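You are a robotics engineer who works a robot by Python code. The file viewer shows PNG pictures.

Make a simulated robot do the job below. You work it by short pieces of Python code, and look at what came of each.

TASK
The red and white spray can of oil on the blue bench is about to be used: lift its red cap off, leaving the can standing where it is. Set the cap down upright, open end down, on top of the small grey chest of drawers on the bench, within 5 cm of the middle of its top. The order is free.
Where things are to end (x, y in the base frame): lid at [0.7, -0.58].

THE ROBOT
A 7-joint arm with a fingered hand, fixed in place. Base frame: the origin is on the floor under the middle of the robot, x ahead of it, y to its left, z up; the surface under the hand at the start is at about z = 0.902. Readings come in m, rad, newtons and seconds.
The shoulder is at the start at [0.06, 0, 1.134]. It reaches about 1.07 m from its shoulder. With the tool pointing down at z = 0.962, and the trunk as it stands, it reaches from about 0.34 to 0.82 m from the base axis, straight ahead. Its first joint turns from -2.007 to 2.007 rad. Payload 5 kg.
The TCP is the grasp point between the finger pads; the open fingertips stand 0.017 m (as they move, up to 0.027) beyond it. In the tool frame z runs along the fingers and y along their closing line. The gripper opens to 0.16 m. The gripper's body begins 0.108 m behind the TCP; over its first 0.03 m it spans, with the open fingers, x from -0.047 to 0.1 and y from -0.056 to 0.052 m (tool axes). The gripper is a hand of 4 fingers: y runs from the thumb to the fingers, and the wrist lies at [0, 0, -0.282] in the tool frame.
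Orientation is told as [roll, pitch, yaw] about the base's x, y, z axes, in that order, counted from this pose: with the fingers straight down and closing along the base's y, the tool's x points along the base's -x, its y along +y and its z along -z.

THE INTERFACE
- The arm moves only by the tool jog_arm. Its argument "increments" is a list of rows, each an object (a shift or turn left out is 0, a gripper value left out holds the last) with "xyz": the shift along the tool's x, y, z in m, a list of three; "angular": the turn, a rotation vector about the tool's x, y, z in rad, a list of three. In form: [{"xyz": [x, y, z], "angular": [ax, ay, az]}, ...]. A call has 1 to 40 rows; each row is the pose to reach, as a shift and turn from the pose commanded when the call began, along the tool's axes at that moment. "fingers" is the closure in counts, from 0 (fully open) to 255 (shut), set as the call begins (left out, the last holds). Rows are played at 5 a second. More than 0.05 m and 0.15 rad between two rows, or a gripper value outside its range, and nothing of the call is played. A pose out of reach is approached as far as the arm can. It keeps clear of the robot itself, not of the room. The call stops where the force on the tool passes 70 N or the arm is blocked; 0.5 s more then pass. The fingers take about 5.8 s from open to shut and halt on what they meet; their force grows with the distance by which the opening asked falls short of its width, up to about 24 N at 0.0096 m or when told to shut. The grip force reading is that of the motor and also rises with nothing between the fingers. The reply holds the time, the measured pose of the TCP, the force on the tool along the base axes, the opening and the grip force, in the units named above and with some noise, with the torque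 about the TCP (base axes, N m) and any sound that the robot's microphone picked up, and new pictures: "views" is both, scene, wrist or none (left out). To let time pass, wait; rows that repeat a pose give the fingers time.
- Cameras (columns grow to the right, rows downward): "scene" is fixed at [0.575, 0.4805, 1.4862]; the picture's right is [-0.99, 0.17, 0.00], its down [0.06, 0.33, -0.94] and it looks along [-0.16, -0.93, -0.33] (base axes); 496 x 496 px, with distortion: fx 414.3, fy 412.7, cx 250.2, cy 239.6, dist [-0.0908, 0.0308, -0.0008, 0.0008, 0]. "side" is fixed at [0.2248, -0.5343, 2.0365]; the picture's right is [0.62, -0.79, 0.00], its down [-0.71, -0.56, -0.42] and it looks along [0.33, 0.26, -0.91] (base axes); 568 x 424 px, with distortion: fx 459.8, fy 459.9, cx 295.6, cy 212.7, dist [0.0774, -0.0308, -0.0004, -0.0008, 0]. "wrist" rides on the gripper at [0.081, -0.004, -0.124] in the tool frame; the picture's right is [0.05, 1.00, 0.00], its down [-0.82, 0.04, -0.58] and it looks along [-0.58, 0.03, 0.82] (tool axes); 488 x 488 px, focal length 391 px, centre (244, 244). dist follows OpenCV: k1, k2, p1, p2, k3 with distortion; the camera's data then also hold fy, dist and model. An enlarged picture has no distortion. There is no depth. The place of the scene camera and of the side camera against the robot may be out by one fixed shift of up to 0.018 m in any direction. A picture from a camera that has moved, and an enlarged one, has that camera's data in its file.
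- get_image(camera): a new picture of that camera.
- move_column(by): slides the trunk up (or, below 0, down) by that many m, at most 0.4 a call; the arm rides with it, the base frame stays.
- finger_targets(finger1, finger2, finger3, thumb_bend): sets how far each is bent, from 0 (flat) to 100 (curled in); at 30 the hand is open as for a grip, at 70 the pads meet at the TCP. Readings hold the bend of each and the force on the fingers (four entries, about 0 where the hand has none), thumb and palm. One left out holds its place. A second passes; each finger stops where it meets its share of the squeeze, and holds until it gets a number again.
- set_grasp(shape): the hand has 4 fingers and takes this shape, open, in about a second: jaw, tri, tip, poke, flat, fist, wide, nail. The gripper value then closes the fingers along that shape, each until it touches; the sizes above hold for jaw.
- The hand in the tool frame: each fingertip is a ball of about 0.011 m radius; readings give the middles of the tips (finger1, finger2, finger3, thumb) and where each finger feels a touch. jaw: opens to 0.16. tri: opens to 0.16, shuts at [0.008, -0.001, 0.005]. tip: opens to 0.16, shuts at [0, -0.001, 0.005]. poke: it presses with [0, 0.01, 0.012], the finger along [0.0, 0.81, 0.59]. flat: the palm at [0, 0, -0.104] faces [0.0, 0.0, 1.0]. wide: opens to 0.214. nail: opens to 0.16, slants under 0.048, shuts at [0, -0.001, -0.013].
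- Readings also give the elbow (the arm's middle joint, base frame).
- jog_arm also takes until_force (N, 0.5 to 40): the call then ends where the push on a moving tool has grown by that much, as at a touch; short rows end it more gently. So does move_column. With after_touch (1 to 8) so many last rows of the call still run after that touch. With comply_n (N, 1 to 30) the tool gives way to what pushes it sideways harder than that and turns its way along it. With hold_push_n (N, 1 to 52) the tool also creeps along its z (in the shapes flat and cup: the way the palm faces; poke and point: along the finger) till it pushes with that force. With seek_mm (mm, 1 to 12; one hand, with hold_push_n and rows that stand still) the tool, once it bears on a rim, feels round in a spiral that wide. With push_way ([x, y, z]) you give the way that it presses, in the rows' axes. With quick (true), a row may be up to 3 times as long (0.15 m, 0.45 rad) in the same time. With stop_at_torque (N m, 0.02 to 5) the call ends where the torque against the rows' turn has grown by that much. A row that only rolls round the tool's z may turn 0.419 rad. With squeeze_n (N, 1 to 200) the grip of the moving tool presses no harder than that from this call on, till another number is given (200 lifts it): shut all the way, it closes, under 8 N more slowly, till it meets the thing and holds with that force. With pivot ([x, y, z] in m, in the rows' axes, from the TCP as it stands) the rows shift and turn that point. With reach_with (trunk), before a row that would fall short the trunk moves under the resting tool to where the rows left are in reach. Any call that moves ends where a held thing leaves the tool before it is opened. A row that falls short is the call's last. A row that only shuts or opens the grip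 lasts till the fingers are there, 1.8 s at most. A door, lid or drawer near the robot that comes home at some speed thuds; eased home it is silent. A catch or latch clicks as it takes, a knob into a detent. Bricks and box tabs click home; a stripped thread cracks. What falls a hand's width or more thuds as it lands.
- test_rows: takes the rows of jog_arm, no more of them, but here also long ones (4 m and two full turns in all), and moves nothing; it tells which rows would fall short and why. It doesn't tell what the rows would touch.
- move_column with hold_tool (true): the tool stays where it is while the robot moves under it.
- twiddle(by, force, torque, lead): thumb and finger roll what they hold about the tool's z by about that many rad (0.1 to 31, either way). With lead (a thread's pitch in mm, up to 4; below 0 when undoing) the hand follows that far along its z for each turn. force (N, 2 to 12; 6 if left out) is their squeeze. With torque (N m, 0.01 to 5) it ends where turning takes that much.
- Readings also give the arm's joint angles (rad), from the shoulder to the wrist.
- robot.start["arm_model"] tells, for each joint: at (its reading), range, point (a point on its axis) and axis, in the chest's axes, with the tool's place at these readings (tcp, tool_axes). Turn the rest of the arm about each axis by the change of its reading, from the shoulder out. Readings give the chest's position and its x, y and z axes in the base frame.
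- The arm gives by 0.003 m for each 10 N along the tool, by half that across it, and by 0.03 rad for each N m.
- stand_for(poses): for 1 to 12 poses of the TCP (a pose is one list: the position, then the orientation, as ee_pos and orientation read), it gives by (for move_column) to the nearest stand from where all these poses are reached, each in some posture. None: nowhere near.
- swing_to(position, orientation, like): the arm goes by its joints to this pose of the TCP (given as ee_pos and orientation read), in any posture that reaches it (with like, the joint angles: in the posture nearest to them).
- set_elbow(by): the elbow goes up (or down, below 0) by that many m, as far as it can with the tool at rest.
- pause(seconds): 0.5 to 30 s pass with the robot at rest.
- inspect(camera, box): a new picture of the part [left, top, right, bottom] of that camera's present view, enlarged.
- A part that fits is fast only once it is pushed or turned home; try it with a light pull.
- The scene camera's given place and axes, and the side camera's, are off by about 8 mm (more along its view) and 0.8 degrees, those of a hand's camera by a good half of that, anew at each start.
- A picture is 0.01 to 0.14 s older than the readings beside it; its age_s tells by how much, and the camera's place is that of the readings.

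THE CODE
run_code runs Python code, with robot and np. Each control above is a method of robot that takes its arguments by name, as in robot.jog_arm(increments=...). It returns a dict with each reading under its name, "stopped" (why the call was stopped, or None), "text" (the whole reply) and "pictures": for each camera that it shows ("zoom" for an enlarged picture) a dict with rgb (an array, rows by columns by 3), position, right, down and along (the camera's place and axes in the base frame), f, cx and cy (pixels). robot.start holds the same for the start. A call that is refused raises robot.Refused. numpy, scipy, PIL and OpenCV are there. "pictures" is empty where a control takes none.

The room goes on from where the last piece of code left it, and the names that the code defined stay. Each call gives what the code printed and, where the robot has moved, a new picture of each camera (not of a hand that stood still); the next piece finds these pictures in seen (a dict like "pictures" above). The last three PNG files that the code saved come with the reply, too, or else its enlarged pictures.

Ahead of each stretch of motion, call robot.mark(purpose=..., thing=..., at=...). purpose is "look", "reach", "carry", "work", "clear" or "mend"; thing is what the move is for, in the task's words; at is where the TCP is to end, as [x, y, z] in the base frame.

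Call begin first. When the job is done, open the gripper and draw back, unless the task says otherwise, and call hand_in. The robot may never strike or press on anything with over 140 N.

Request:
begin()

```text
The code runs in /workdir/runs/start0.
time_s: 0.0
ee_pos: [0.5124, -0.182, 1.4075]
orientation: [0.001, -0.003, 0.001]
ft_force: [-0.1, -0.4, -0.3]
ft_torque: [-0.03, -0.02, 0.0]
opening: 0.1598
finger_force: 0.1
shape: jaw
bend: [30.0, 30.0, 30.0, 30.0]
finger forces: [0.0, 0.0, 0.0, 0.1, 0.1, 0.0]
fingertips: [[0.0299, 0.0897, 0.0069], [-0.0004, 0.0895, 0.0073], [-0.0297, 0.0899, 0.0064], [-0.0001, -0.0922, 0.0037]]
joint angles: [0.468, 0.279, 0.131, 0.88, -1.121, 2.621, -3.011]
elbow: [0.1932, -0.06, 1.496]
trunk travel left (down, up): [-0.743, 0.247]
chest position: [-0.0009, 0.0003, 1.1322]
chest axes: [[1.0, 0.0004, 0.0], [-0.0004, 1.0, 0.0], [0.0, 0.0, 1.0]]
at 0 s; pictures: scene, wrist, side
```

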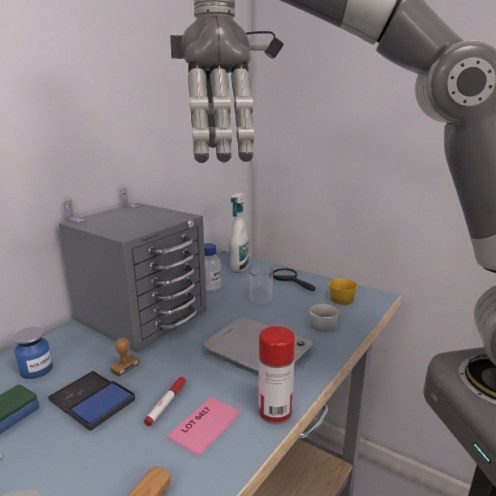

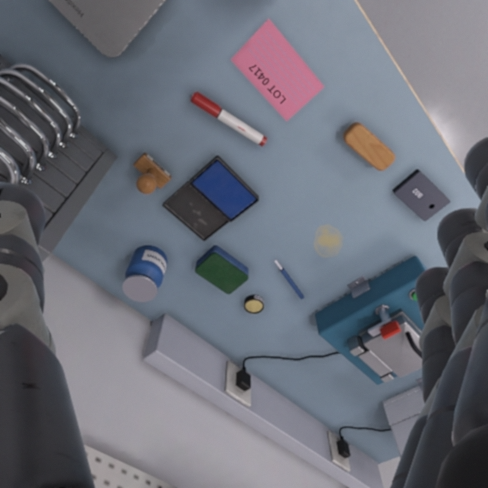

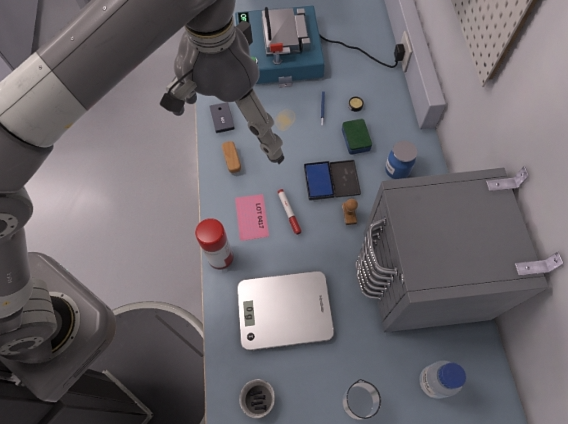

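```python
import json
print(robot.start.keys())
print(robot.start['arm_model'])
for k,p in robot.start['pictures'].items():
    print(k,{a:b for a,b in p.items() if a!='rgb'})
z1=robot.inspect(camera='scene',box=[220,315,335,430])
z2=robot.inspect(camera='side',box=[175,205,255,285])
for z in (z1,z2):
    print(z['text'])
    for k,p in z['pictures'].items():
        print(k,p['rgb'].shape,{a:b for a,b in p.items() if a!='rgb'})
```

```text
dict_keys(['stopped', 'text', 'time_s', 'ee_pos', 'orientation', 'ft_force', 'ft_torque', 'opening', 'finger_force', 'shape', 'bend', 'finger forces', 'fingertips', 'joint angles', 'elbow', 'trunk travel left (down, up)', 'chest position', 'chest axes', 'pictures', 'arm_model'])
{'at': [0.46757, 0.27908, 0.13125, 0.88034, -1.12102, 2.62218, -3.00999], 'range': [[-1.95477, 1.95477], [-0.31416, 2.70526], [-2.56563, 2.56563], [0.03491, 2.56563], [-2.86234, 2.86234], [-2.86234, 2.86234], [-3.00197, 3.00197]], 'point': [[0.06, 0.0, -0.0999], [0.06, 0.0, 0.0001], [0.0885, -0.0144, 0.1116], [0.191, -0.0604, 0.3612], [0.2836, -0.0966, 0.4479], [0.5129, -0.1822, 0.5553], [0.513, -0.1822, 0.4853]], 'axis': [[0.0, 0.0, -1.0], [0.4507, 0.8927, 0.0], [0.2459, -0.1242, 0.9613], [0.3346, 0.9417, 0.036], [0.858, -0.3202, 0.4017], [0.859, 0.1137, -0.4991], [0.0012, 0.0003, -1.0]], 'slides': [False, False, False, False, False, False, False], 'tcp': [0.5133, -0.1821, 0.2735], 'tool_axes': [[-1.0, 0.0002, -0.0012], [0.0002, 1.0, 0.0003], [0.0012, 0.0003, -1.0]]}
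scene {'position': array([0.575 , 0.4805, 1.4862]), 'right': array([-0.9851,  0.1719,  0.    ]), 'down': array([ 0.0574,  0.3289, -0.9426]), 'along': array([-0.1621, -0.9286, -0.3339]), 'f': 414.3, 'cx': 250.2, 'cy': 239.6, 'fy': 412.7, 'dist': array([-0.0908,  0.0308, -0.0008,  0.0008,  0.    ]), 'model': 'radial', 'age_s': 0.119}
wrist {'position': array([ 0.4316, -0.1861,  1.5306]), 'right': array([-5.280e-02,  9.986e-01, -9.000e-04]), 'down': array([0.8153, 0.0436, 0.5775]), 'along': array([ 0.5767,  0.0298, -0.8164]), 'f': 390.8, 'cx': 244.0, 'cy': 244.0, 'age_s': 0.047}
side {'position': array([ 0.2248, -0.5343,  2.0365]), 'right': array([ 0.6185, -0.7858,  0.    ]), 'down': array([-0.7115, -0.5599, -0.4246]), 'along': array([ 0.3336,  0.2626, -0.9054]), 'f': 459.8, 'cx': 295.6, 'cy': 212.7, 'fy': 459.9, 'dist': array([ 0.0774, -0.0308, -0.0004, -0.0008,  0.    ]), 'model': 'radial', 'age_s': 0.118}
4.15 times; it has an f, cx and cy of its own
zoom (496, 496, 3) {'position': array([0.575 , 0.4805, 1.4862]), 'right': array([-0.9851,  0.1719,  0.    ]), 'down': array([ 0.0574,  0.3289, -0.9426]), 'along': array([-0.1621, -0.9286, -0.3339]), 'f': 1718.0, 'cx': 132.3, 'cy': -315.2, 'age_s': 0.119}
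5.28 times; it has an f, cx and cy of its own
zoom (421, 568, 3) {'position': array([ 0.2248, -0.5343,  2.0365]), 'right': array([ 0.6185, -0.7858,  0.    ]), 'down': array([-0.7115, -0.5599, -0.4246]), 'along': array([ 0.3336,  0.2626, -0.9054]), 'f': 2427.2, 'cx': 707.3, 'cy': 40.3, 'age_s': 0.118}
at 0 s; pictures: 002_zoom.png, 003_zoom.png
```

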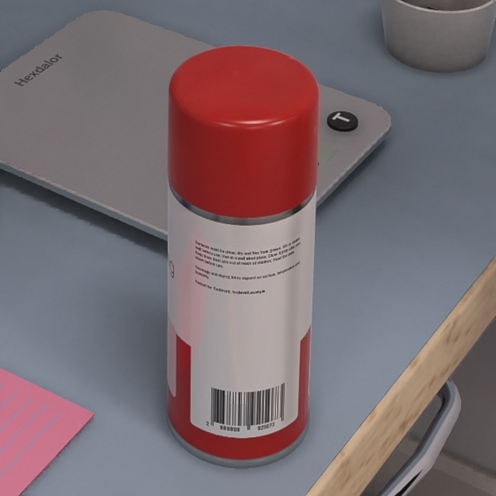

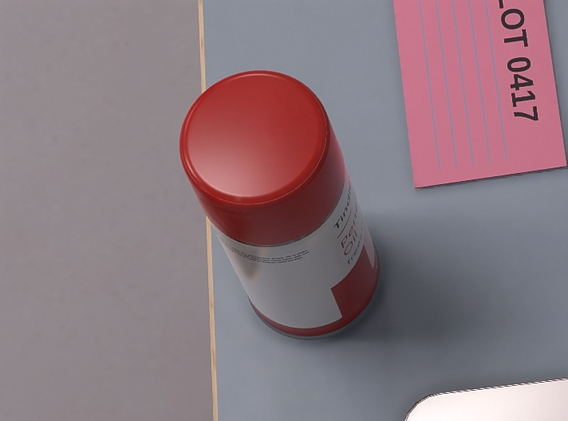

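```python
import cv2
from scipy.spatial.transform import Rotation as Rot
from scipy.optimize import least_squares
from PIL import Image
def ray(p,u,v):
    fy=p.get('fy',p['f'])
    if 'dist' in p:
        K=np.array([[p['f'],0,p['cx']],[0,fy,p['cy']],[0,0,1]])
        x,y=cv2.undistortPoints(np.array([[[u,v]]],float),K,np.array(p['dist'])).ravel()
    else:
        x,y=(u-p['cx'])/p['f'],(v-p['cy'])/fy
    d=x*np.array(p['right'])+y*np.array(p['down'])+np.array(p['along'])
    return np.array(p['position']),d/np.linalg.norm(d)
def proj(p,P):
    P=np.atleast_2d(P)-p['position']
    c=np.stack([P@p['right'],P@p['down'],P@p['along']],1)
    fy=p.get('fy',p['f'])
    K=np.array([[p['f'],0,p['cx']],[0,fy,p['cy']],[0,0,1]])
    return cv2.projectPoints(c,np.zeros(3),np.zeros(3),K,np.array(p.get('dist',np.zeros(5))))[0].reshape(-1,2)
def onz(p,u,v,z):
    o,d=ray(p,u,v); return o+d*(z-o[2])/d[2]
def tri(*rs):
    A=np.zeros((3,3));b=np.zeros(3)
    for o,d in rs:
        M=np.eye(3)-np.outer(d,d);A+=M;b+=M@o
    X=np.linalg.solve(A,b)
    return X,[np.linalg.norm(np.cross(X-o,d)) for o,d in rs]
np.set_printoptions(precision=4,suppress=True)
Z1=z1['pictures']['zoom'];Z2=z2['pictures']['zoom']
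S0=robot.start['pictures']
print('cap top',tri(ray(Z1,244,85),ray(Z2,254,136)))
print('base',onz(Z1,237,425,0.902),onz(Z2,314,278,0.902))
z3=robot.inspect(camera='scene',box=[45,175,225,355])
z4=robot.inspect(camera='side',box=[345,150,568,345])
z5=robot.inspect(camera='wrist',box=[130,0,400,270])
Z3=z3['pictures']['zoom'];Z4=z4['pictures']['zoom'];Z5=z5['pictures']['zoom']
```

```text
cap top (array([ 0.4206, -0.1334,  1.0824]), [np.float64(0.000888757334273466), np.float64(0.0008887573342734755)])
base [ 0.4192 -0.1324  0.902 ] [ 0.4209 -0.1328  0.902 ]
at 0 s; pictures: 004_zoom.png, 005_zoom.png, 006_zoom.png
```

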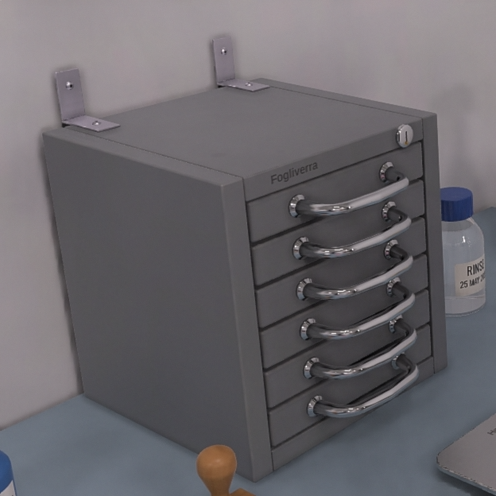

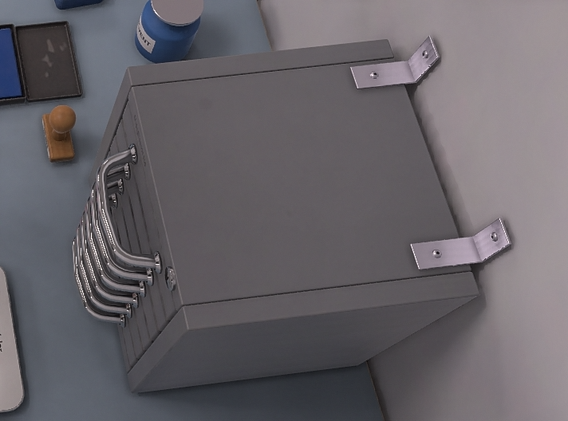

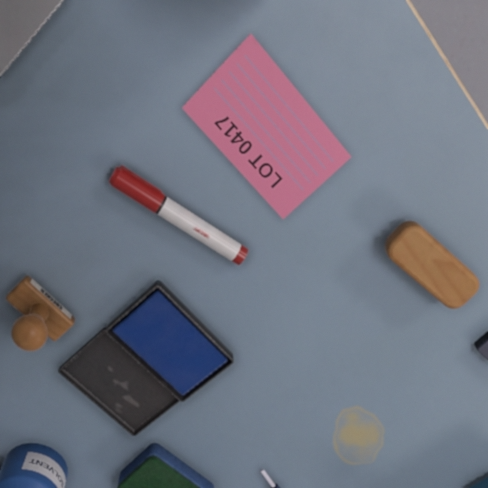

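```python
cs=[]
for a,b in [((221,185),(129,68)),((43,130),(388,39)),((437,114),(187,328)),((264,79),(479,294))]:
    X,e=tri(ray(Z3,*a),ray(Z4,*b));cs.append(X);print(X,e)
print(np.mean(cs,0))
z6=robot.inspect(camera='scene',box=[135,365,255,465]);Z6=z6['pictures']['zoom']
z7=robot.inspect(camera='side',box=[220,175,320,250]);Z7=z7['pictures']['zoom']
for uv in [(251,33),(351,157),(284,219),(182,107)]:
    X=onz(Z5,*uv,0.902);print(X,proj(Z6,X),proj(Z7,X))
```

```text
[ 0.7047 -0.3864  1.1863] [np.float64(0.0029584082043814116), np.float64(0.002958408204381216)]
[ 0.8859 -0.5687  1.1881] [np.float64(0.004632326749043899), np.float64(0.004632326749044222)]
[ 0.5216 -0.5671  1.1845] [np.float64(0.004128354237681765), np.float64(0.004128354237681743)]
[ 0.7033 -0.7522  1.1828] [np.float64(0.00678146867666763), np.float64(0.006781468676667792)]
[ 0.7039 -0.5686  1.1854]
[ 0.4876 -0.1488  0.902 ] [[430.6215 232.8915]] [[128.7359 379.4112]]
[ 0.5743 -0.0559  0.902 ] [[258.0824 420.0828]] [[101.7766 140.6977]]
[ 0.6298 -0.1065  0.902 ] [[125.9468 343.1166]] [[253.4443 118.398 ]]
[ 0.5429 -0.2004  0.902 ] [[306.6304 172.4343]] [[288.3063 356.454 ]]
at 0 s; pictures: 007_zoom.png, 008_zoom.png
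```

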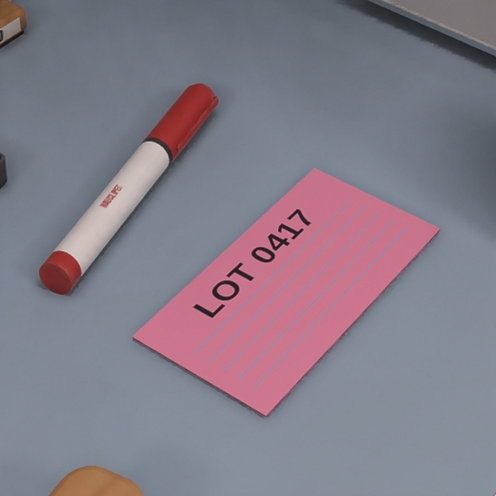

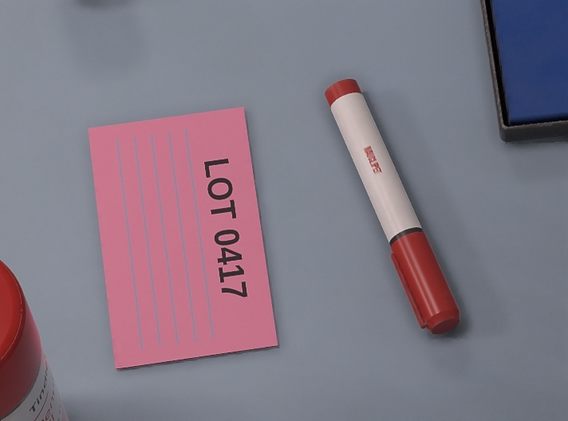

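```python
for w,a,b in zip([(251,33),(351,157),(284,219),(182,107)],[(440,228),(266,416),(132,337),(315,168)],[(116,369),(88,128),(244,107),(279,346)]):
    print(onz(Z5,*w,.902),onz(Z6,*a,.902),onz(Z7,*b,.902),tri(ray(Z6,*a),ray(Z7,*b))[0])
def circ(c,r,z,n=90):
    t=np.linspace(0,2*np.pi,n);return np.stack([c[0]+r*np.cos(t),c[1]+r*np.sin(t),np.full(n,z)],1)
def overlay(p,curves,name,s=2):
    im=cv2.resize(np.ascontiguousarray(p['rgb']),None,fx=s,fy=s,interpolation=cv2.INTER_CUBIC)
    for C in curves:
        for u,v in proj(p,C):
            cv2.circle(im,(int(round((u+.5)*s-.5)),int(round((v+.5)*s-.5))),1,(0,255,0),-1)
    Image.fromarray(im).save(name)
c=(0.4202,-0.1334)
cur=[circ(c,.033,z) for z in (0.902,1.03,1.078)]
overlay(Z1,cur,'a.png');overlay(Z2,cur,'b.png')
```

```text
[ 0.4876 -0.1488  0.902 ] [ 0.4826 -0.1512  0.902 ] [ 0.4877 -0.1407  0.902 ] [ 0.4848 -0.1432  0.9099]
[ 0.5743 -0.0559  0.902 ] [ 0.5708 -0.0574  0.902 ] [ 0.5753 -0.046   0.902 ] [ 0.5717 -0.0496  0.9108]
[ 0.6298 -0.1065  0.902 ] [ 0.6271 -0.1095  0.902 ] [ 0.6317 -0.0988  0.902 ] [ 0.6275 -0.1018  0.9101]
[ 0.5429 -0.2004  0.902 ] [ 0.5385 -0.2029  0.902 ] [ 0.5442 -0.1936  0.902 ] [ 0.5405 -0.1954  0.9091]
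at 0 s; pictures: a.png, b.png
```

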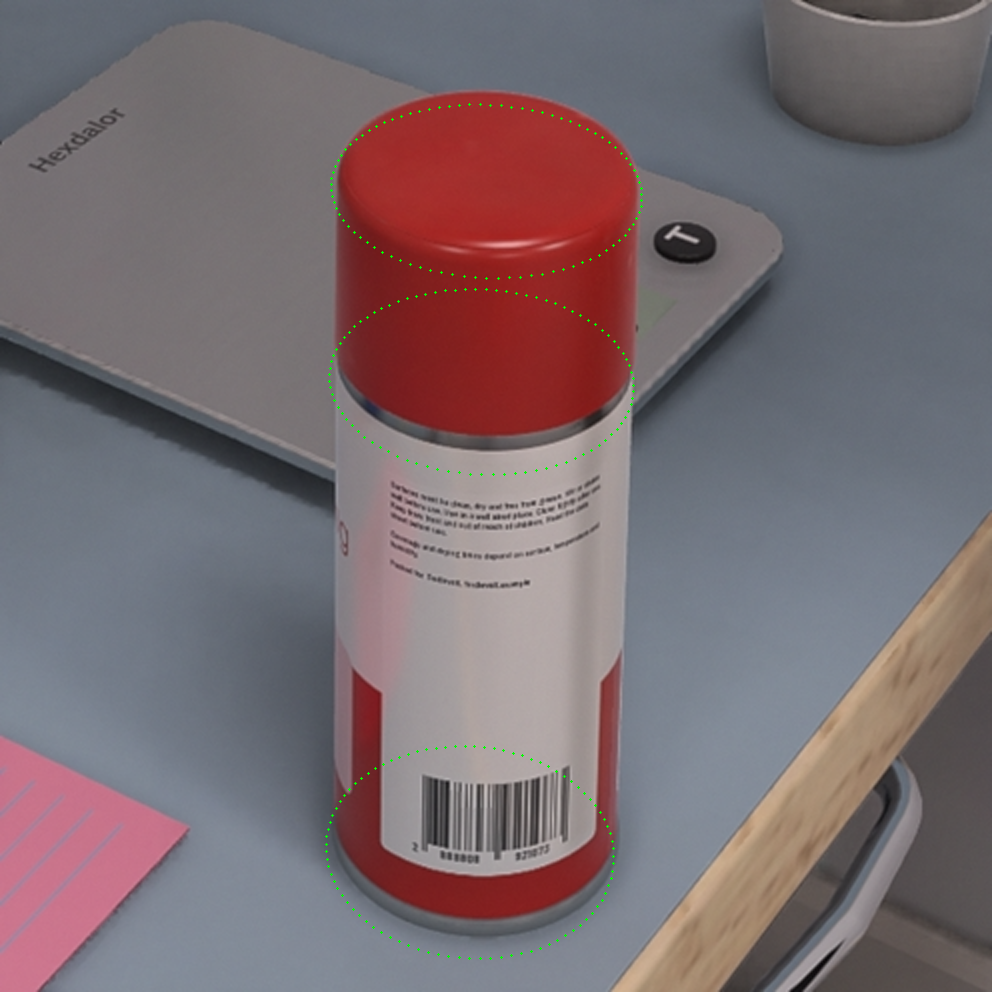

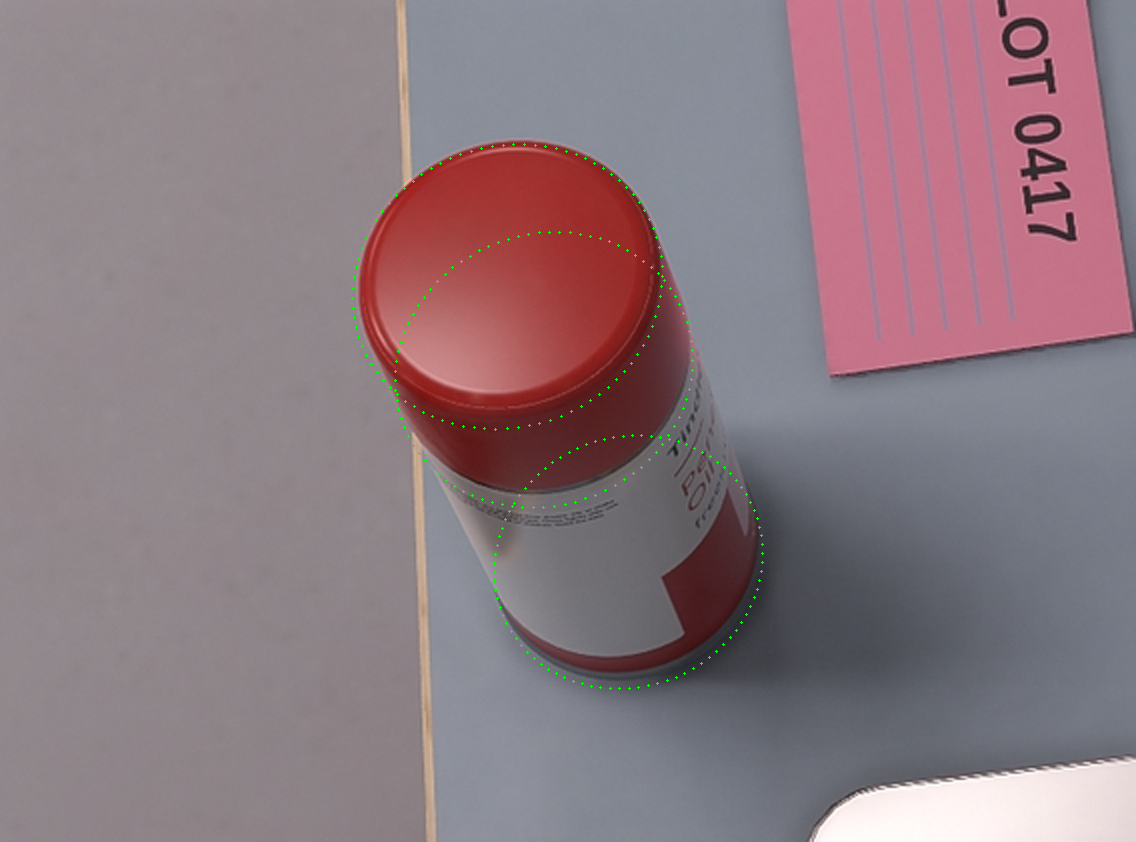

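```python
R0=np.diag([-1.,1,-1])
def Rof(o): return Rot.from_euler('xyz',o).as_matrix()@R0
def Rg(psi,th): return Rof([0,-np.radians(th),np.radians(psi)])
def row(p0,Ra,p,Rb):
    return {'xyz':(Ra.T@(np.array(p)-p0)).tolist(),'angular':Rot.from_matrix(Ra.T@Rb).as_rotvec().tolist()}
p0=np.array(robot.start['ee_pos']);Ra=Rof(robot.start['orientation'])
can=np.array([0.423,-0.139,1.057])
for th in (30,40):
  for psi in (-20,-45,-70,-90):
    R=Rg(psi,th);Rp=Rg(-45,th)
    g=can-0.015*R[:,2]
    pl=np.array([0.7,-0.58,1.205])-0.015*Rp[:,2]
    rows=[row(p0,Ra,g-0.12*R[:,2],R),row(p0,Ra,g,R),row(p0,Ra,g+[0,0,0.08],R),row(p0,Ra,[0.52,-0.3,1.26],Rp),row(p0,Ra,pl+[0,0,0.04],Rp),row(p0,Ra,pl,Rp)]
    print(th,psi,robot.test_rows(increments=rows)['text'])
z8=robot.inspect(camera='scene',box=[160,0,340,180]);Z8=z8['pictures']['zoom']
z9=robot.inspect(camera='side',box=[150,30,330,180]);Z9=z9['pictures']['zoom']
tips=p0+np.array(robot.start['fingertips'])@Ra.T
print(proj(Z8,tips),proj(Z9,tips))
```

```text
30 -20 would fall short: row 5, 6 (row 5: the arm is stretched; short by 0.025 m and 0.0 rad; the last pose is in reach with the trunk moved by 0.05 m; with reach_with the robot looks for a place from which the rows are in reach)
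fingertips at the last pose, as now bent (base frame): [[0.743, -0.496, 1.196], [0.761, -0.514, 1.211], [0.779, -0.532, 1.226], [0.631, -0.642, 1.214]]
30 -45 would fall short: row 5, 6 (row 5: the arm is stretched; short by 0.024 m and 0.0 rad; the last pose is in reach with the trunk moved by 0.05 m; with reach_with the robot looks for a place from which the rows are in reach)
fingertips at the last pose, as now bent (base frame): [[0.743, -0.496, 1.196], [0.761, -0.514, 1.211], [0.779, -0.532, 1.226], [0.631, -0.642, 1.214]]
30 -70 would fall short: row 5, 6 (row 5: the arm is stretched; short by 0.025 m and 0.0 rad; the last pose is in reach with the trunk moved by 0.05 m; with reach_with the robot looks for a place from which the rows are in reach)
fingertips at the last pose, as now bent (base frame): [[0.743, -0.496, 1.196], [0.761, -0.514, 1.211], [0.779, -0.532, 1.226], [0.631, -0.642, 1.214]]
30 -90 would fall short: row 5, 6 (row 5: the arm is stretched; short by 0.024 m and 0.0 rad; the last pose is in reach with the trunk moved by 0.05 m; with reach_with the robot looks for a place from which the rows are in reach)
fingertips at the last pose, as now bent (base frame): [[0.743, -0.496, 1.196], [0.761, -0.514, 1.211], [0.779, -0.532, 1.226], [0.631, -0.642, 1.214]]
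40 -20 would fall short: row 1, 2, 3 (row 1: joint 1, 3 at its end (1 is at the shoulder); short by 0.056 m and 0.14 rad; another posture of the arm reaches the last pose; with reach_with the robot looks for a place from which the rows are in reach)
fingertips at the last pose, as now bent (base frame): [[0.744, -0.497, 1.191], [0.76, -0.513, 1.21], [0.776, -0.53, 1.23], [0.63, -0.64, 1.213]]
40 -45 would fall short: row 2 (row 2: joint 4 at its end (1 is at the shoulder); short by 0.107 m and 0.0 rad; another posture of the arm reaches the last pose; with reach_with the robot looks for a place from which the rows are in reach)
fingertips at the last pose, as now bent (base frame): [[0.744, -0.497, 1.191], [0.76, -0.513, 1.21], [0.776, -0.53, 1.23], [0.63, -0.64, 1.213]]
40 -70 every row is in reach
fingertips at the last pose, as now bent (base frame): [[0.744, -0.497, 1.191], [0.76, -0.513, 1.21], [0.776, -0.53, 1.23], [0.63, -0.64, 1.213]]
40 -90 every row is in reach
fingertips at the last pose, as now bent (base frame): [[0.744, -0.497, 1.191], [0.76, -0.513, 1.21], [0.776, -0.53, 1.23], [0.63, -0.64, 1.213]]
[[235.0972 439.3526]
 [177.8607 441.3823]
 [121.6036 441.0455]
 [148.0089 396.4762]] [[124.2418 243.0733]
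 [159.7111 211.2202]
 [192.0537 179.3465]
 [393.4989 368.4349]]
at 0 s; pictures: scene, wrist, side, 017_zoom.png, 018_zoom.png
```

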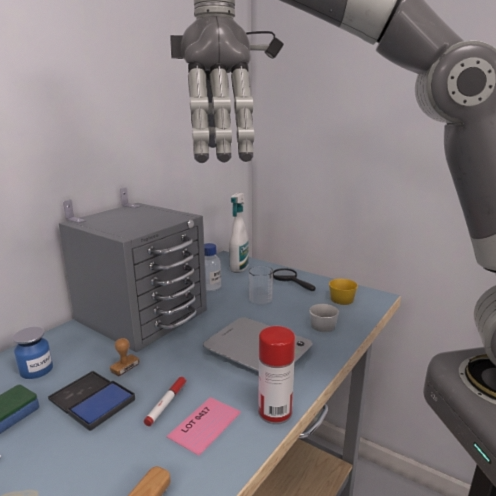

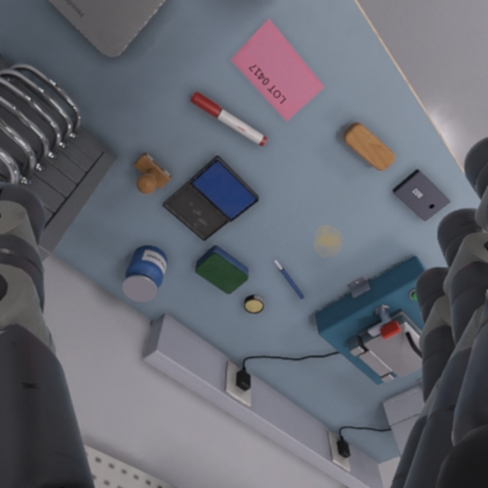

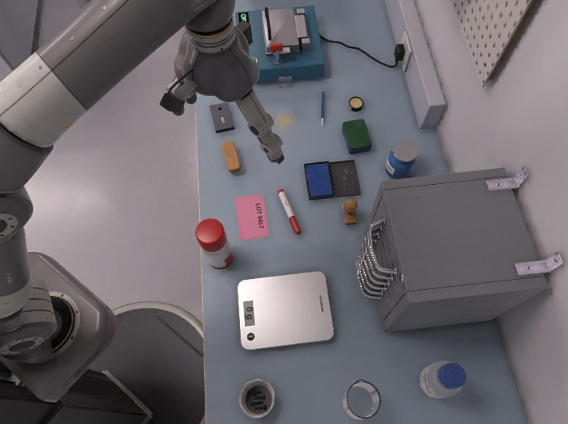

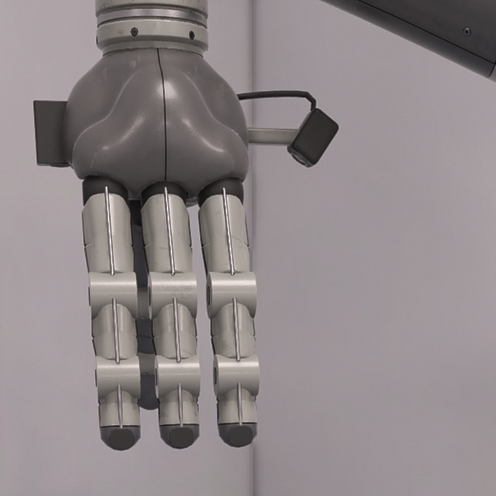

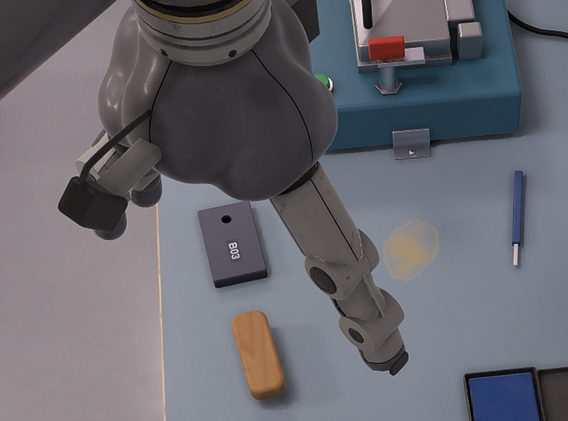

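```python
from scipy.spatial.transform import Slerp
def ease(n):
    t=np.arange(1,n+1)/n; return t*t*(3-2*t)
def line(pa,Ra_,pb,Rb,n,e=True):
    s=ease(n) if e else np.arange(1,n+1)/n
    sl=Slerp([0,1],Rot.from_matrix([Ra_,Rb]))
    return [(np.array(pa)+(np.array(pb)-pa)*k,sl(min(k,1)).as_matrix()) for k in s]
cmd=[np.array([0.5127,-0.182,1.407]),Rof([0,-0.001,0])]
def rows_of(path): return [row(cmd[0],cmd[1],p,R) for p,R in path]
can=np.array([0.423,-0.139,1.060])
for th in (35,38,40):
  for psi in (-60,-70,-80):
    R=Rg(psi,th);Rp=Rg(-48,th)
    g=can-0.015*R[:,2]
    pl=np.array([0.7,-0.578,1.207])-0.015*Rp[:,2]
    path=line(cmd[0],cmd[1],g-0.1*R[:,2],R,12,False)+line(g-0.1*R[:,2],R,g,R,3,False)+line(g,R,g+[0,0,.1],R,3,False)+line(g+[0,0,.1],R,[0.52,-0.3,1.28],Rg((psi-48)/2,th),5,False)+line([0.52,-0.3,1.28],Rg((psi-48)/2,th),pl+[0,0,.04],Rp,7,False)+[(pl,Rp),(pl-0.12*Rp[:,2],Rp)]
    print(th,psi,robot.test_rows(increments=rows_of(path))['text'].split('\n')[0])
```

```text
35 -60 every row is in reach
35 -70 every row is in reach
35 -80 every row is in reach
38 -60 every row is in reach
38 -70 every row is in reach
38 -80 every row is in reach
40 -60 every row is in reach
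40 -70 every row is in reach
40 -80 every row is in reach
at 0 s; pictures: scene, wrist, side
```

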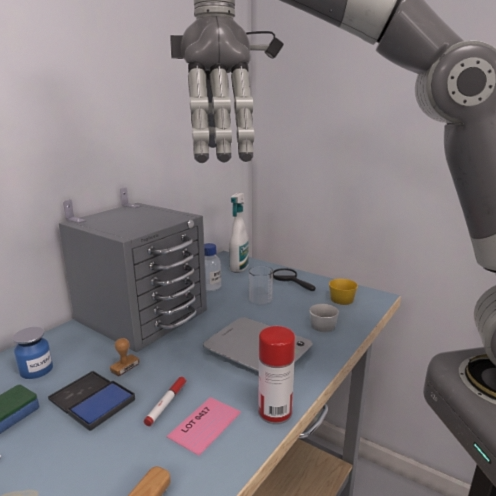

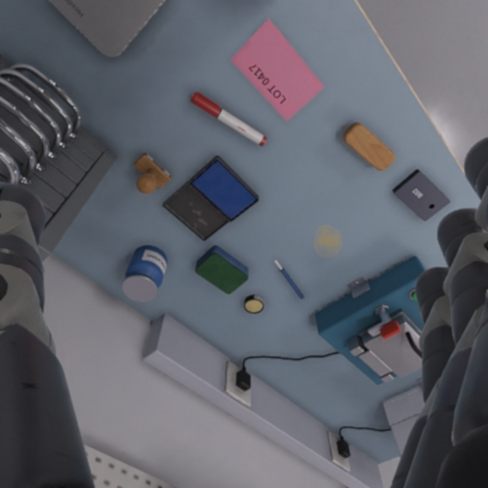

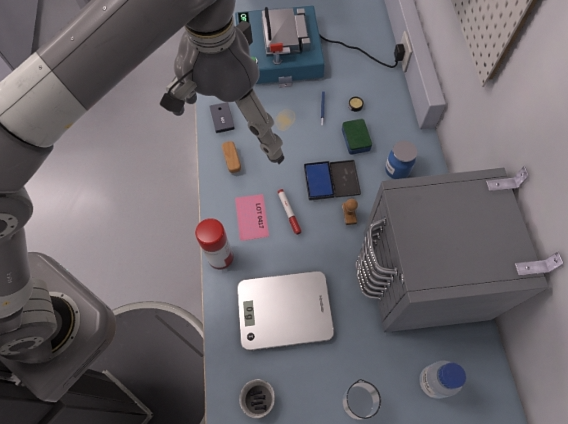

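```python
def go(path,**kw):
    r=robot.jog_arm(increments=rows_of(path),**kw)
    if r['stopped'] is None:
        cmd[0],cmd[1]=np.array(path[-1][0]),path[-1][1]
    else:
        cmd[0],cmd[1]=np.array(r['ee_pos']),Rof(r['orientation'])
    print(r['text']);print('stopped',r['stopped'],'cmd',cmd[0])
    return r
TH=38
RG=Rg(-70,TH)
g=can-0.015*RG[:,2]
pre=g-0.08*RG[:,2]
robot.mark(purpose='reach',thing='red cap of the spray can',at=g.tolist())
r=robot.set_grasp(shape='tip');print(r['text'])
r=go(line(cmd[0],cmd[1],pre,RG,16),fingers=85)
```

```text
time_s: 0.9
ee_pos: [0.5123, -0.1823, 1.4075]
orientation: [0.001, -0.003, 0.001]
ft_force: [-0.7, 0.1, 0.8]
ft_torque: [0.01, -0.04, -0.02]
opening: 0.1598
finger_force: 0.1
shape: tip
bend: [2.0, 30.0, 2.0, 25.0]
finger forces: [0.1, 0.0, 0.1, 0.0, 0.1, 0.0]
fingertips: [[0.0305, 0.1238, -0.0139], [-0.0004, 0.0895, 0.0073], [-0.0294, 0.1239, -0.0143], [-0.0001, -0.0931, 0.0046]]
joint angles: [0.468, 0.279, 0.131, 0.88, -1.121, 2.623, -3.011]
elbow: [0.1932, -0.06, 1.496]
trunk travel left (down, up): [-0.743, 0.247]
chest position: [-0.0009, 0.0003, 1.1322]
chest axes: [[1.0, -0.0001, -0.0001], [0.0001, 1.0, 0.0], [0.0001, 0.0, 1.0]]
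time_s: 6.6
ee_pos: [0.4031, -0.0843, 1.1348]
orientation: [0.002, -0.665, -1.221]
ft_force: [0.5, 0.2, -1.0]
ft_torque: [-0.03, 0.01, 0.0]
opening: 0.107
finger_force: 0.1
shape: tip
bend: [2.0, 43.0, 2.0, 44.0]
finger forces: [0.0, 0.1, 0.1, 0.1, 0.0, 0.0]
fingertips: [[0.0298, 0.122, -0.013], [-0.0004, 0.0639, 0.0064], [-0.0302, 0.1232, -0.0133], [0.0003, -0.0661, 0.0032]]
joint angles: [1.545, 0.651, 2.162, 2.361, -1.766, 1.998, -0.002]
elbow: [0.1002, -0.2147, 1.4577]
joints allow a turn about the tool's z of: [3.316, -2.967]
trunk travel left (down, up): [-0.743, 0.247]
chest position: [-0.0011, 0.0001, 1.1322]
chest axes: [[1.0, 0.0, 0.0001], [0.0, 1.0, 0.0002], [-0.0001, -0.0002, 1.0]]
stopped None cmd [ 0.403  -0.084   1.1349]
at 7 s; pictures: scene, wrist, side
```

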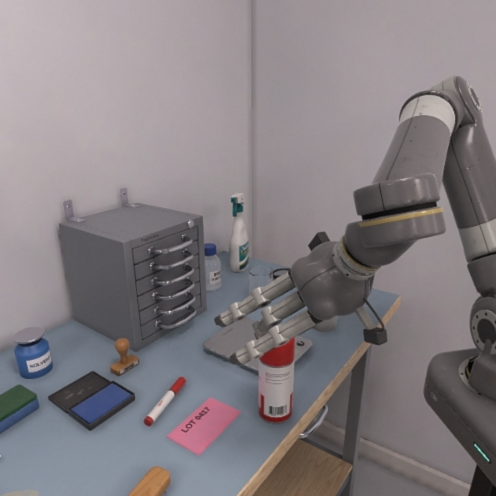

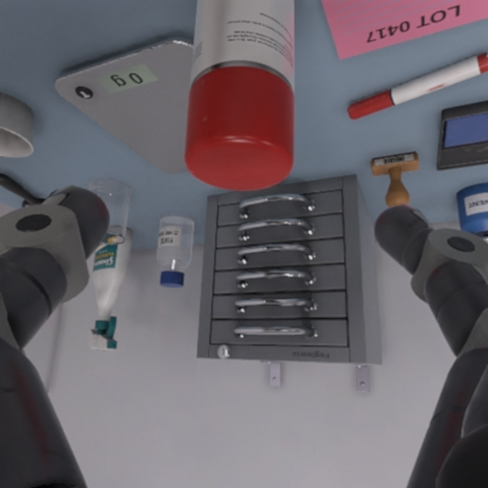

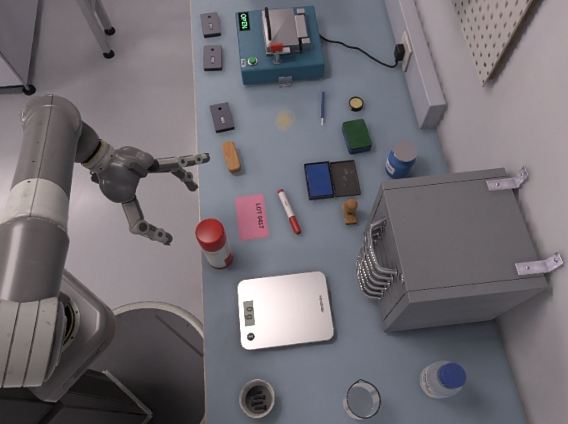

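```python
W1=seen['wrist'];r1=r;S1=dict(seen)
print({a:b for a,b in W1.items() if a!='rgb'})
pe=np.array(r['ee_pos']);Re=Rof(r['orientation'])
tips=pe+np.array(r['fingertips'])@Re.T
def ball(p,c,rad=0.011,n=40):
    d=c-p['position'];L=np.linalg.norm(d);d=d/L
    a=np.cross(d,[0,0,1.]);a/=np.linalg.norm(a);b=np.cross(d,a)
    t=np.linspace(0,2*np.pi,n)[:,None]
    return c-d*rad*rad/L+rad*np.sqrt(1-rad*rad/L/L)*(a*np.cos(t)+b*np.sin(t))
cur=[circ(can,.032,z) for z in (1.031,1.072)]+[ball(W1,tips[1]),ball(W1,tips[3])]
overlay(W1,cur,'a.png')
ZW=robot.inspect(camera='wrist',box=[160,40,320,200])['pictures']['zoom']
overlay(ZW,[],'b.png')
ZS=robot.inspect(camera='side',box=[120,140,260,280])['pictures']['zoom']
overlay(ZS,[ball(ZS,t) for t in tips]+[circ(can,.032,1.072)],'c.png')
```

```text
{'position': array([0.351 , 0.047 , 1.1819]), 'right': array([ 0.9246,  0.38  , -0.0292]), 'down': array([ 0.1351, -0.2554,  0.9573]), 'along': array([ 0.3562, -0.8891, -0.2874]), 'f': 390.8, 'cx': 244.0, 'cy': 244.0, 'age_s': 0.047}
at 7 s; pictures: a.png, b.png, c.png
```

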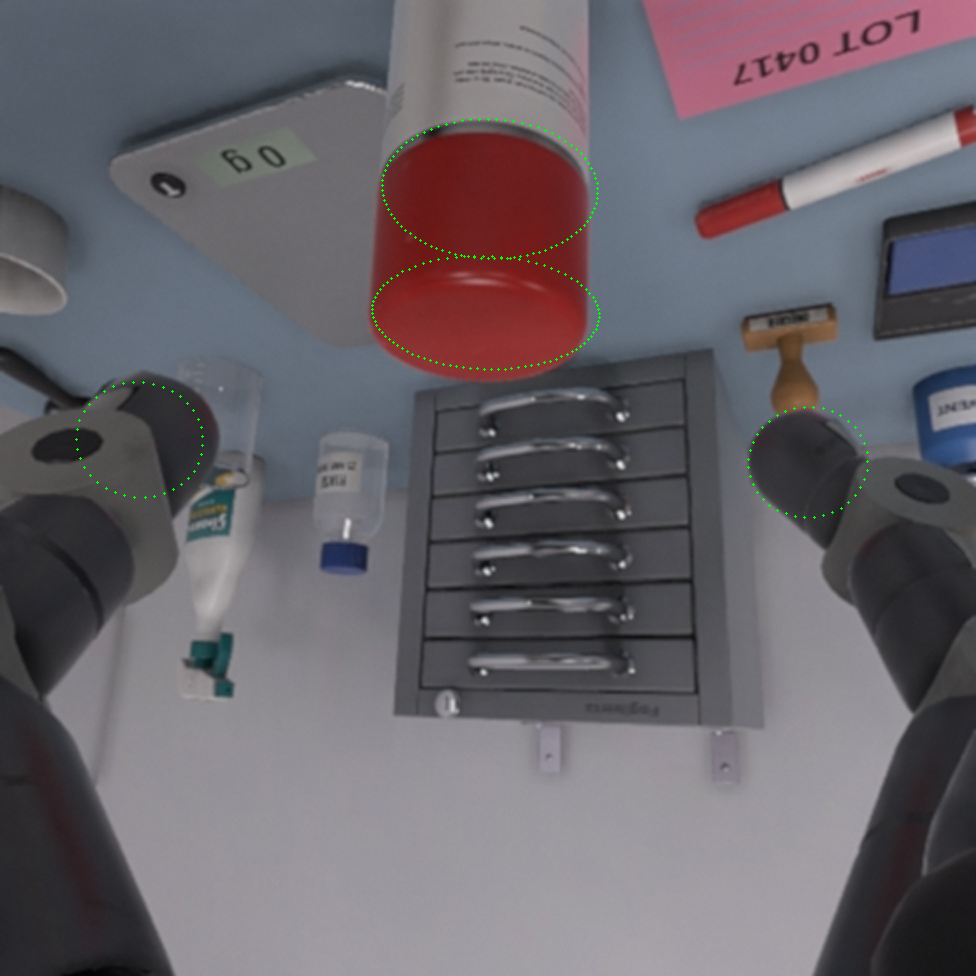

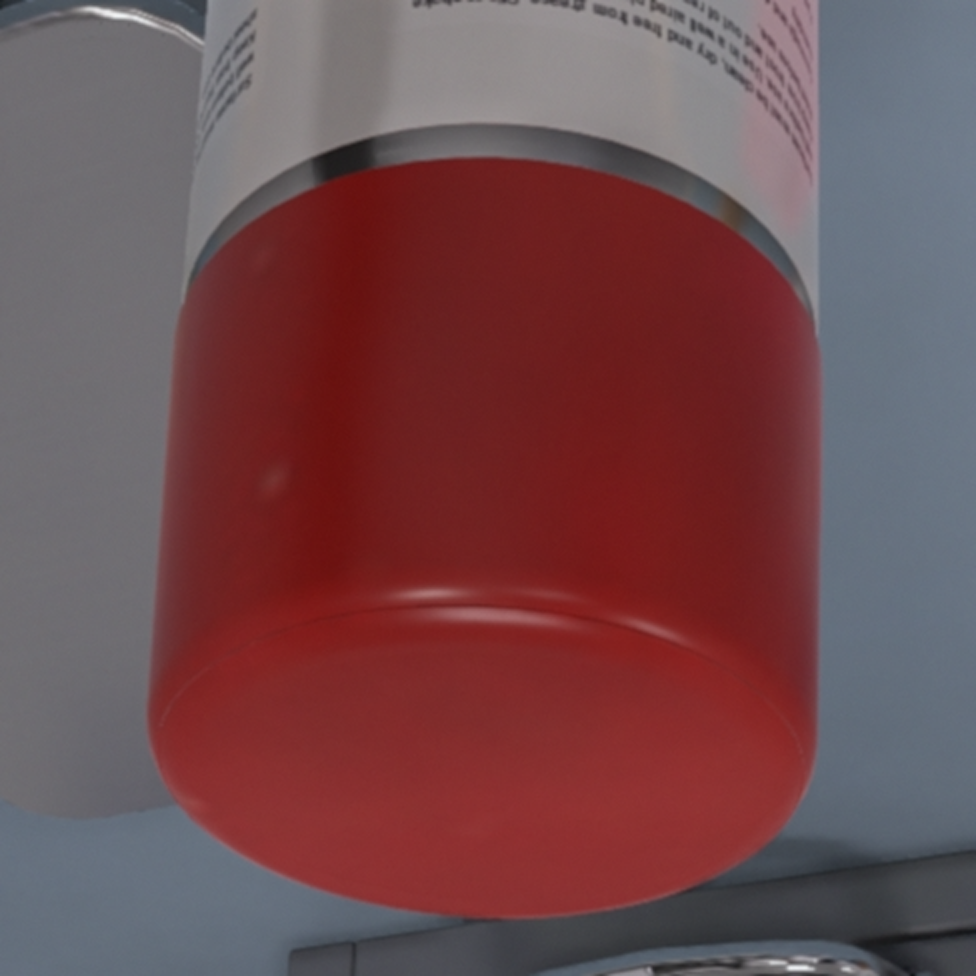

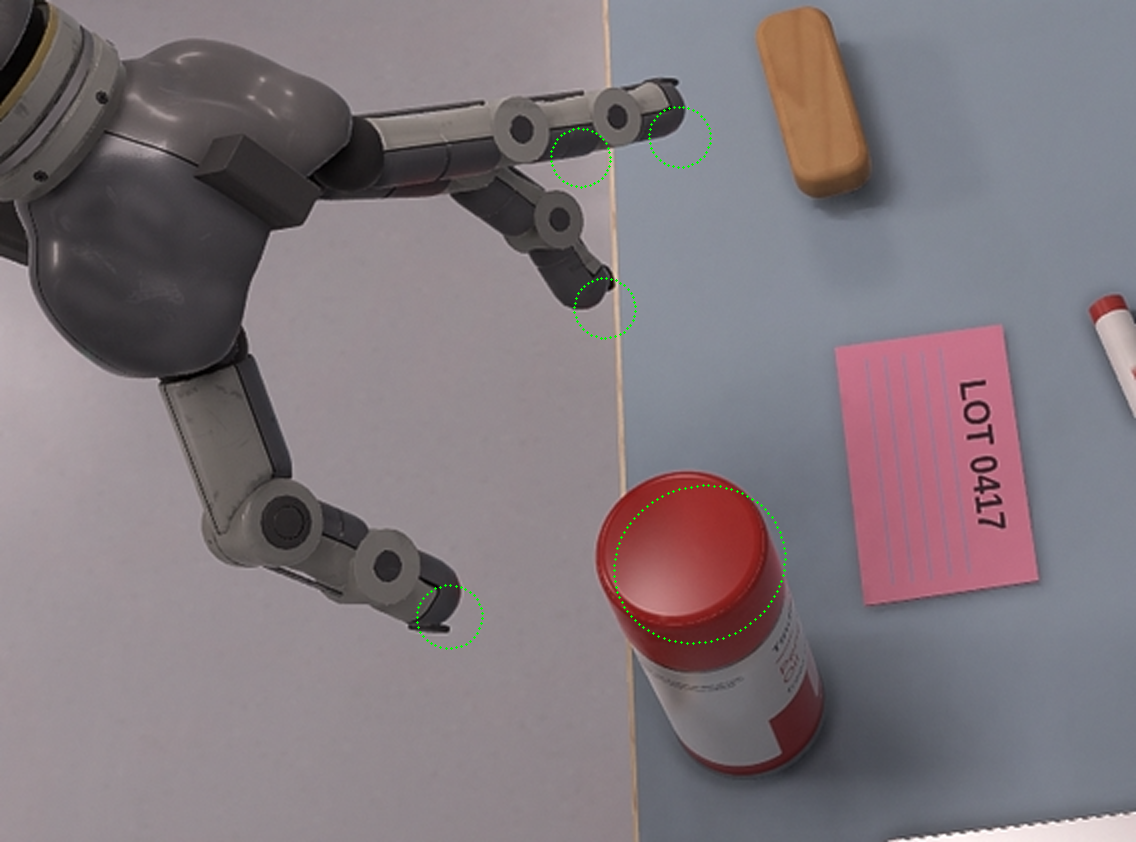

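```python
def redcontour(p,seed,n=70,thr=None):
    im=p['rgb'].astype(float)
    red=cv2.GaussianBlur((im[...,0]-np.maximum(im[...,1],im[...,2]))/(im[...,0]+15),(0,0),0.8)
    m=(red>(thr or 0.27)).astype(np.uint8)
    m=cv2.morphologyEx(m,cv2.MORPH_OPEN,np.ones((3,3),np.uint8))
    k,lab=cv2.connectedComponents(m)
    m=(lab==lab[seed[1],seed[0]]).astype(np.uint8)
    m=cv2.resize(m,None,fx=4,fy=4,interpolation=cv2.INTER_NEAREST)
    c=max(cv2.findContours(m,cv2.RETR_EXTERNAL,cv2.CHAIN_APPROX_NONE)[0],key=len)[:,0,:]
    return (c[np.linspace(0,len(c)-1,n).astype(int)]+.5)/4-.5
from scipy.spatial import ConvexHull
def capmodel(x,y,zb,zt,rad,f):
    P=[circ((x,y),rad,zb)]
    for a in np.linspace(0,np.pi/2,5): P.append(circ((x,y),rad-f+f*np.cos(a),zt-f+f*np.sin(a)))
    return np.vstack(P)
def sdist(uv,pts):
    E=ConvexHull(uv).equations
    return (pts@E[:,:2].T+E[:,2]).max(1)
def adj(p,e):
    q={k:v for k,v in p.items()}
    M=np.stack([p['right'],p['down'],p['along']],1)
    q['position']=p['position']+M@e[:3]
    M2=M@Rot.from_rotvec(e[3:6]).as_matrix()
    q['right'],q['down'],q['along']=M2.T
    return q
sil=[(0,Z1,redcontour(Z1,(244,150))),(1,Z2,redcontour(Z2,(290,220))),(2,ZW,redcontour(ZW,(244,200)))]
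tips0=np.array(robot.start['ee_pos'])+np.array(robot.start['fingertips'])@Rof(robot.start['orientation']).T
known=[(0,Z8,tips0[0],(235,428),2),(0,Z8,tips0[1],(178,429),2),(0,Z8,tips0[2],(120,430),2),
       (1,Z9,tips0[0],(109,222),2.5),(1,ZS,tips[1],(290.5,139.5),1.5),(1,ZS,tips[2],(327,54),2),(1,ZS,tips[3],(214,296.5),2.5),
       (2,W1,tips[1],(402,231.5),1.5)]
pts=[[(2,Z5,w,1),(0,Z6,a,1.5),(1,Z7,b,1.5)] for w,a,b in zip([(251,33),(351,157),(284,219),(182,107)],[(440,228),(266,416),(132,337),(315,168)],[(116,369),(88,128),(244,107),(279,346)])]
pts[3].append((2,W1,(339.5,59),.7))
pts+=[[(0,Z3,(221,185),1.5),(1,Z4,(129,68),1.5),(2,W1,(366,363),1)],[(0,Z3,(43,130),2),(1,Z4,(388,39),1.5),(2,W1,(382,363.5),1)],[(0,Z3,(437,114),1.5),(1,Z4,(187,328),1.5),(2,W1,(196.5,357),1)],[(0,Z3,(264,79),2),(1,Z4,(479,294),2)]]
X0=[tri(*[ray(o[1],*o[2]) for o in P])[0] for P in pts]
def res(v):
    E=v[:18].reshape(3,6);c=v[18:24];X=v[24:].reshape(-1,3);out=[]
    out+=list(E[0]/[.01,.01,.013,.01,.01,.01])+list(E[1]/[.01,.01,.013,.01,.01,.01])+list(E[2]/[.0025,.0025,.004,.006,.006,.006])
    M=capmodel(*c)
    for i,p,C in sil: out+=list(sdist(proj(adj(p,E[i]),M),C)/2.5)
    for i,p,P,uv,s in known: out+=list((proj(adj(p,E[i]),P)[0]-uv)/s)
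    for j,P in enumerate(pts):
        for i,p,uv,s in P: out+=list((proj(adj(p,E[i]),X[j])[0]-uv)/s)
        if j<4: out.append((X[j][2]-0.9025)/.003)
    return np.array(out)
v0=np.r_[np.zeros(18),[.422,-.142,1.031,1.076,.032,.004],np.ravel(X0)]
sol=least_squares(res,v0,x_scale=.01,diff_step=None,loss='soft_l1')
v=sol.x;sd=np.sqrt(np.diag(np.linalg.inv(sol.jac.T@sol.jac)))
print(v[:18].reshape(3,6));print(v[18:24],sd[18:24]);print(v[24:].reshape(-1,3));print(sol.cost,np.abs(sol.fun).max());print(sol.fun[228:].round(1))
E=v[:18].reshape(3,6);c=v[18:24]
for (i,p,C),nm in zip(sil,'abc'):
    overlay(adj(p,E[i]),[circ(c,c[4],c[2]),circ(c,c[4],c[3]-c[5]),circ(c,c[4]-c[5],c[3]),circ(c,c[4],.902)],nm+'.png',s=1)
```

```text
[[ 0.0047  0.0069  0.0087  0.0042 -0.0094  0.0032]
 [ 0.0038  0.0123  0.0104  0.0026  0.0025  0.0021]
 [-0.0001  0.     -0.0038  0.0001 -0.0062 -0.0019]]
[ 0.4207 -0.1431  1.0304  1.0763  0.032   0.0049] [0.0005 0.0007 0.0007 0.0008 0.0002 0.0011]
[[ 0.486  -0.1527  0.902 ]
 [ 0.5728 -0.0594  0.902 ]
 [ 0.6287 -0.1111  0.9017]
 [ 0.5418 -0.2048  0.9016]
 [ 0.7053 -0.395   1.1796]
 [ 0.888  -0.577   1.1797]
 [ 0.522  -0.5751  1.1788]
 [ 0.7045 -0.7594  1.1773]]
14.115187469400428 2.2057985438408196
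[ 0.2 -0.2 -0.4  0.4  0.1 -0.2  0.3  0.2 -0.2  0.6  0.4 -0.1 -1.1 -0.3
  0.  -0.1  0.1  0.1  0.  -0.1 -0.   0.1 -0.2  0.5 -0.3 -0.5 -0.2  0.1
  0.2 -0.2 -0.6 -0.2 -0.1  0.  -0.3 -0.3 -0.3 -0.   0.3 -0.3 -0.4 -0.2
 -0.  -0.3 -0.3 -0.3  0.1 -0.   0.  -0.6 -0.3 -0.2 -0.   1.1  0.1 -0.2
 -0.4  0.7 -0.1 -0.2 -0.2  0.3  0.4 -0.1 -0.6 -0.3 -0.3  0.4]
at 7 s; pictures: a.png, b.png, c.png
```

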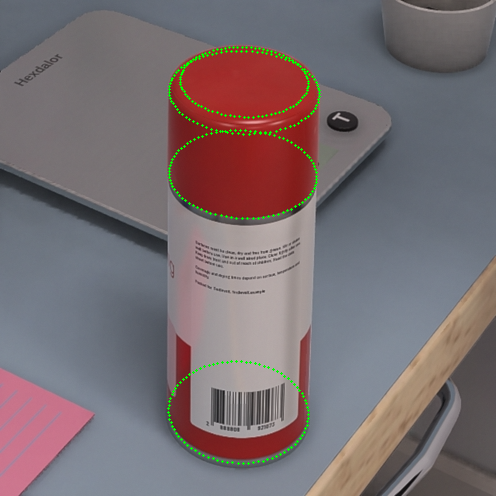

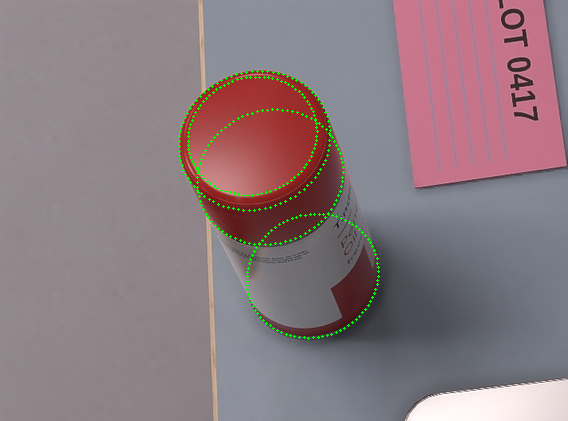

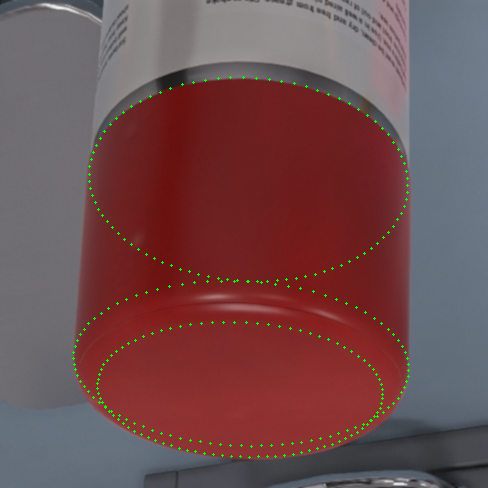

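```python
cap0=c.copy()
pinch=np.array([c[0],c[1],1.059])
g=pinch-0.0045*RG[:,2]
robot.mark(purpose='reach',thing='red cap of the spray can',at=g.tolist())
r=go(line(cmd[0],cmd[1],g,RG,7),fingers=115)
```

```text
time_s: 8.4
ee_pos: [0.4203, -0.14, 1.0632]
orientation: [-0.002, -0.663, -1.219]
ft_force: [0.1, 0.7, -0.1]
ft_torque: [-0.01, 0.01, 0.01]
opening: 0.0873
finger_force: 0.1
shape: tip
bend: [3.0, 48.0, 1.0, 48.0]
finger forces: [0.0, 0.0, 0.0, 0.0, 0.0, 0.0]
fingertips: [[0.0304, 0.122, -0.012], [0.0003, 0.0536, 0.0066], [-0.0297, 0.1251, -0.0154], [-0.0001, -0.0572, 0.0037]]
joint angles: [1.529, 0.716, 1.911, 2.454, -1.892, 1.812, 0.117]
elbow: [0.106, -0.2413, 1.4352]
joints allow a turn about the tool's z of: [3.491, -3.142]
trunk travel left (down, up): [-0.743, 0.247]
chest position: [-0.0009, 0.0003, 1.1322]
chest axes: [[1.0, 0.0, -0.0001], [0.0, 1.0, 0.0], [0.0001, 0.0, 1.0]]
stopped None cmd [ 0.4198 -0.1405  1.0625]
at 8 s; pictures: scene, wrist, side
```

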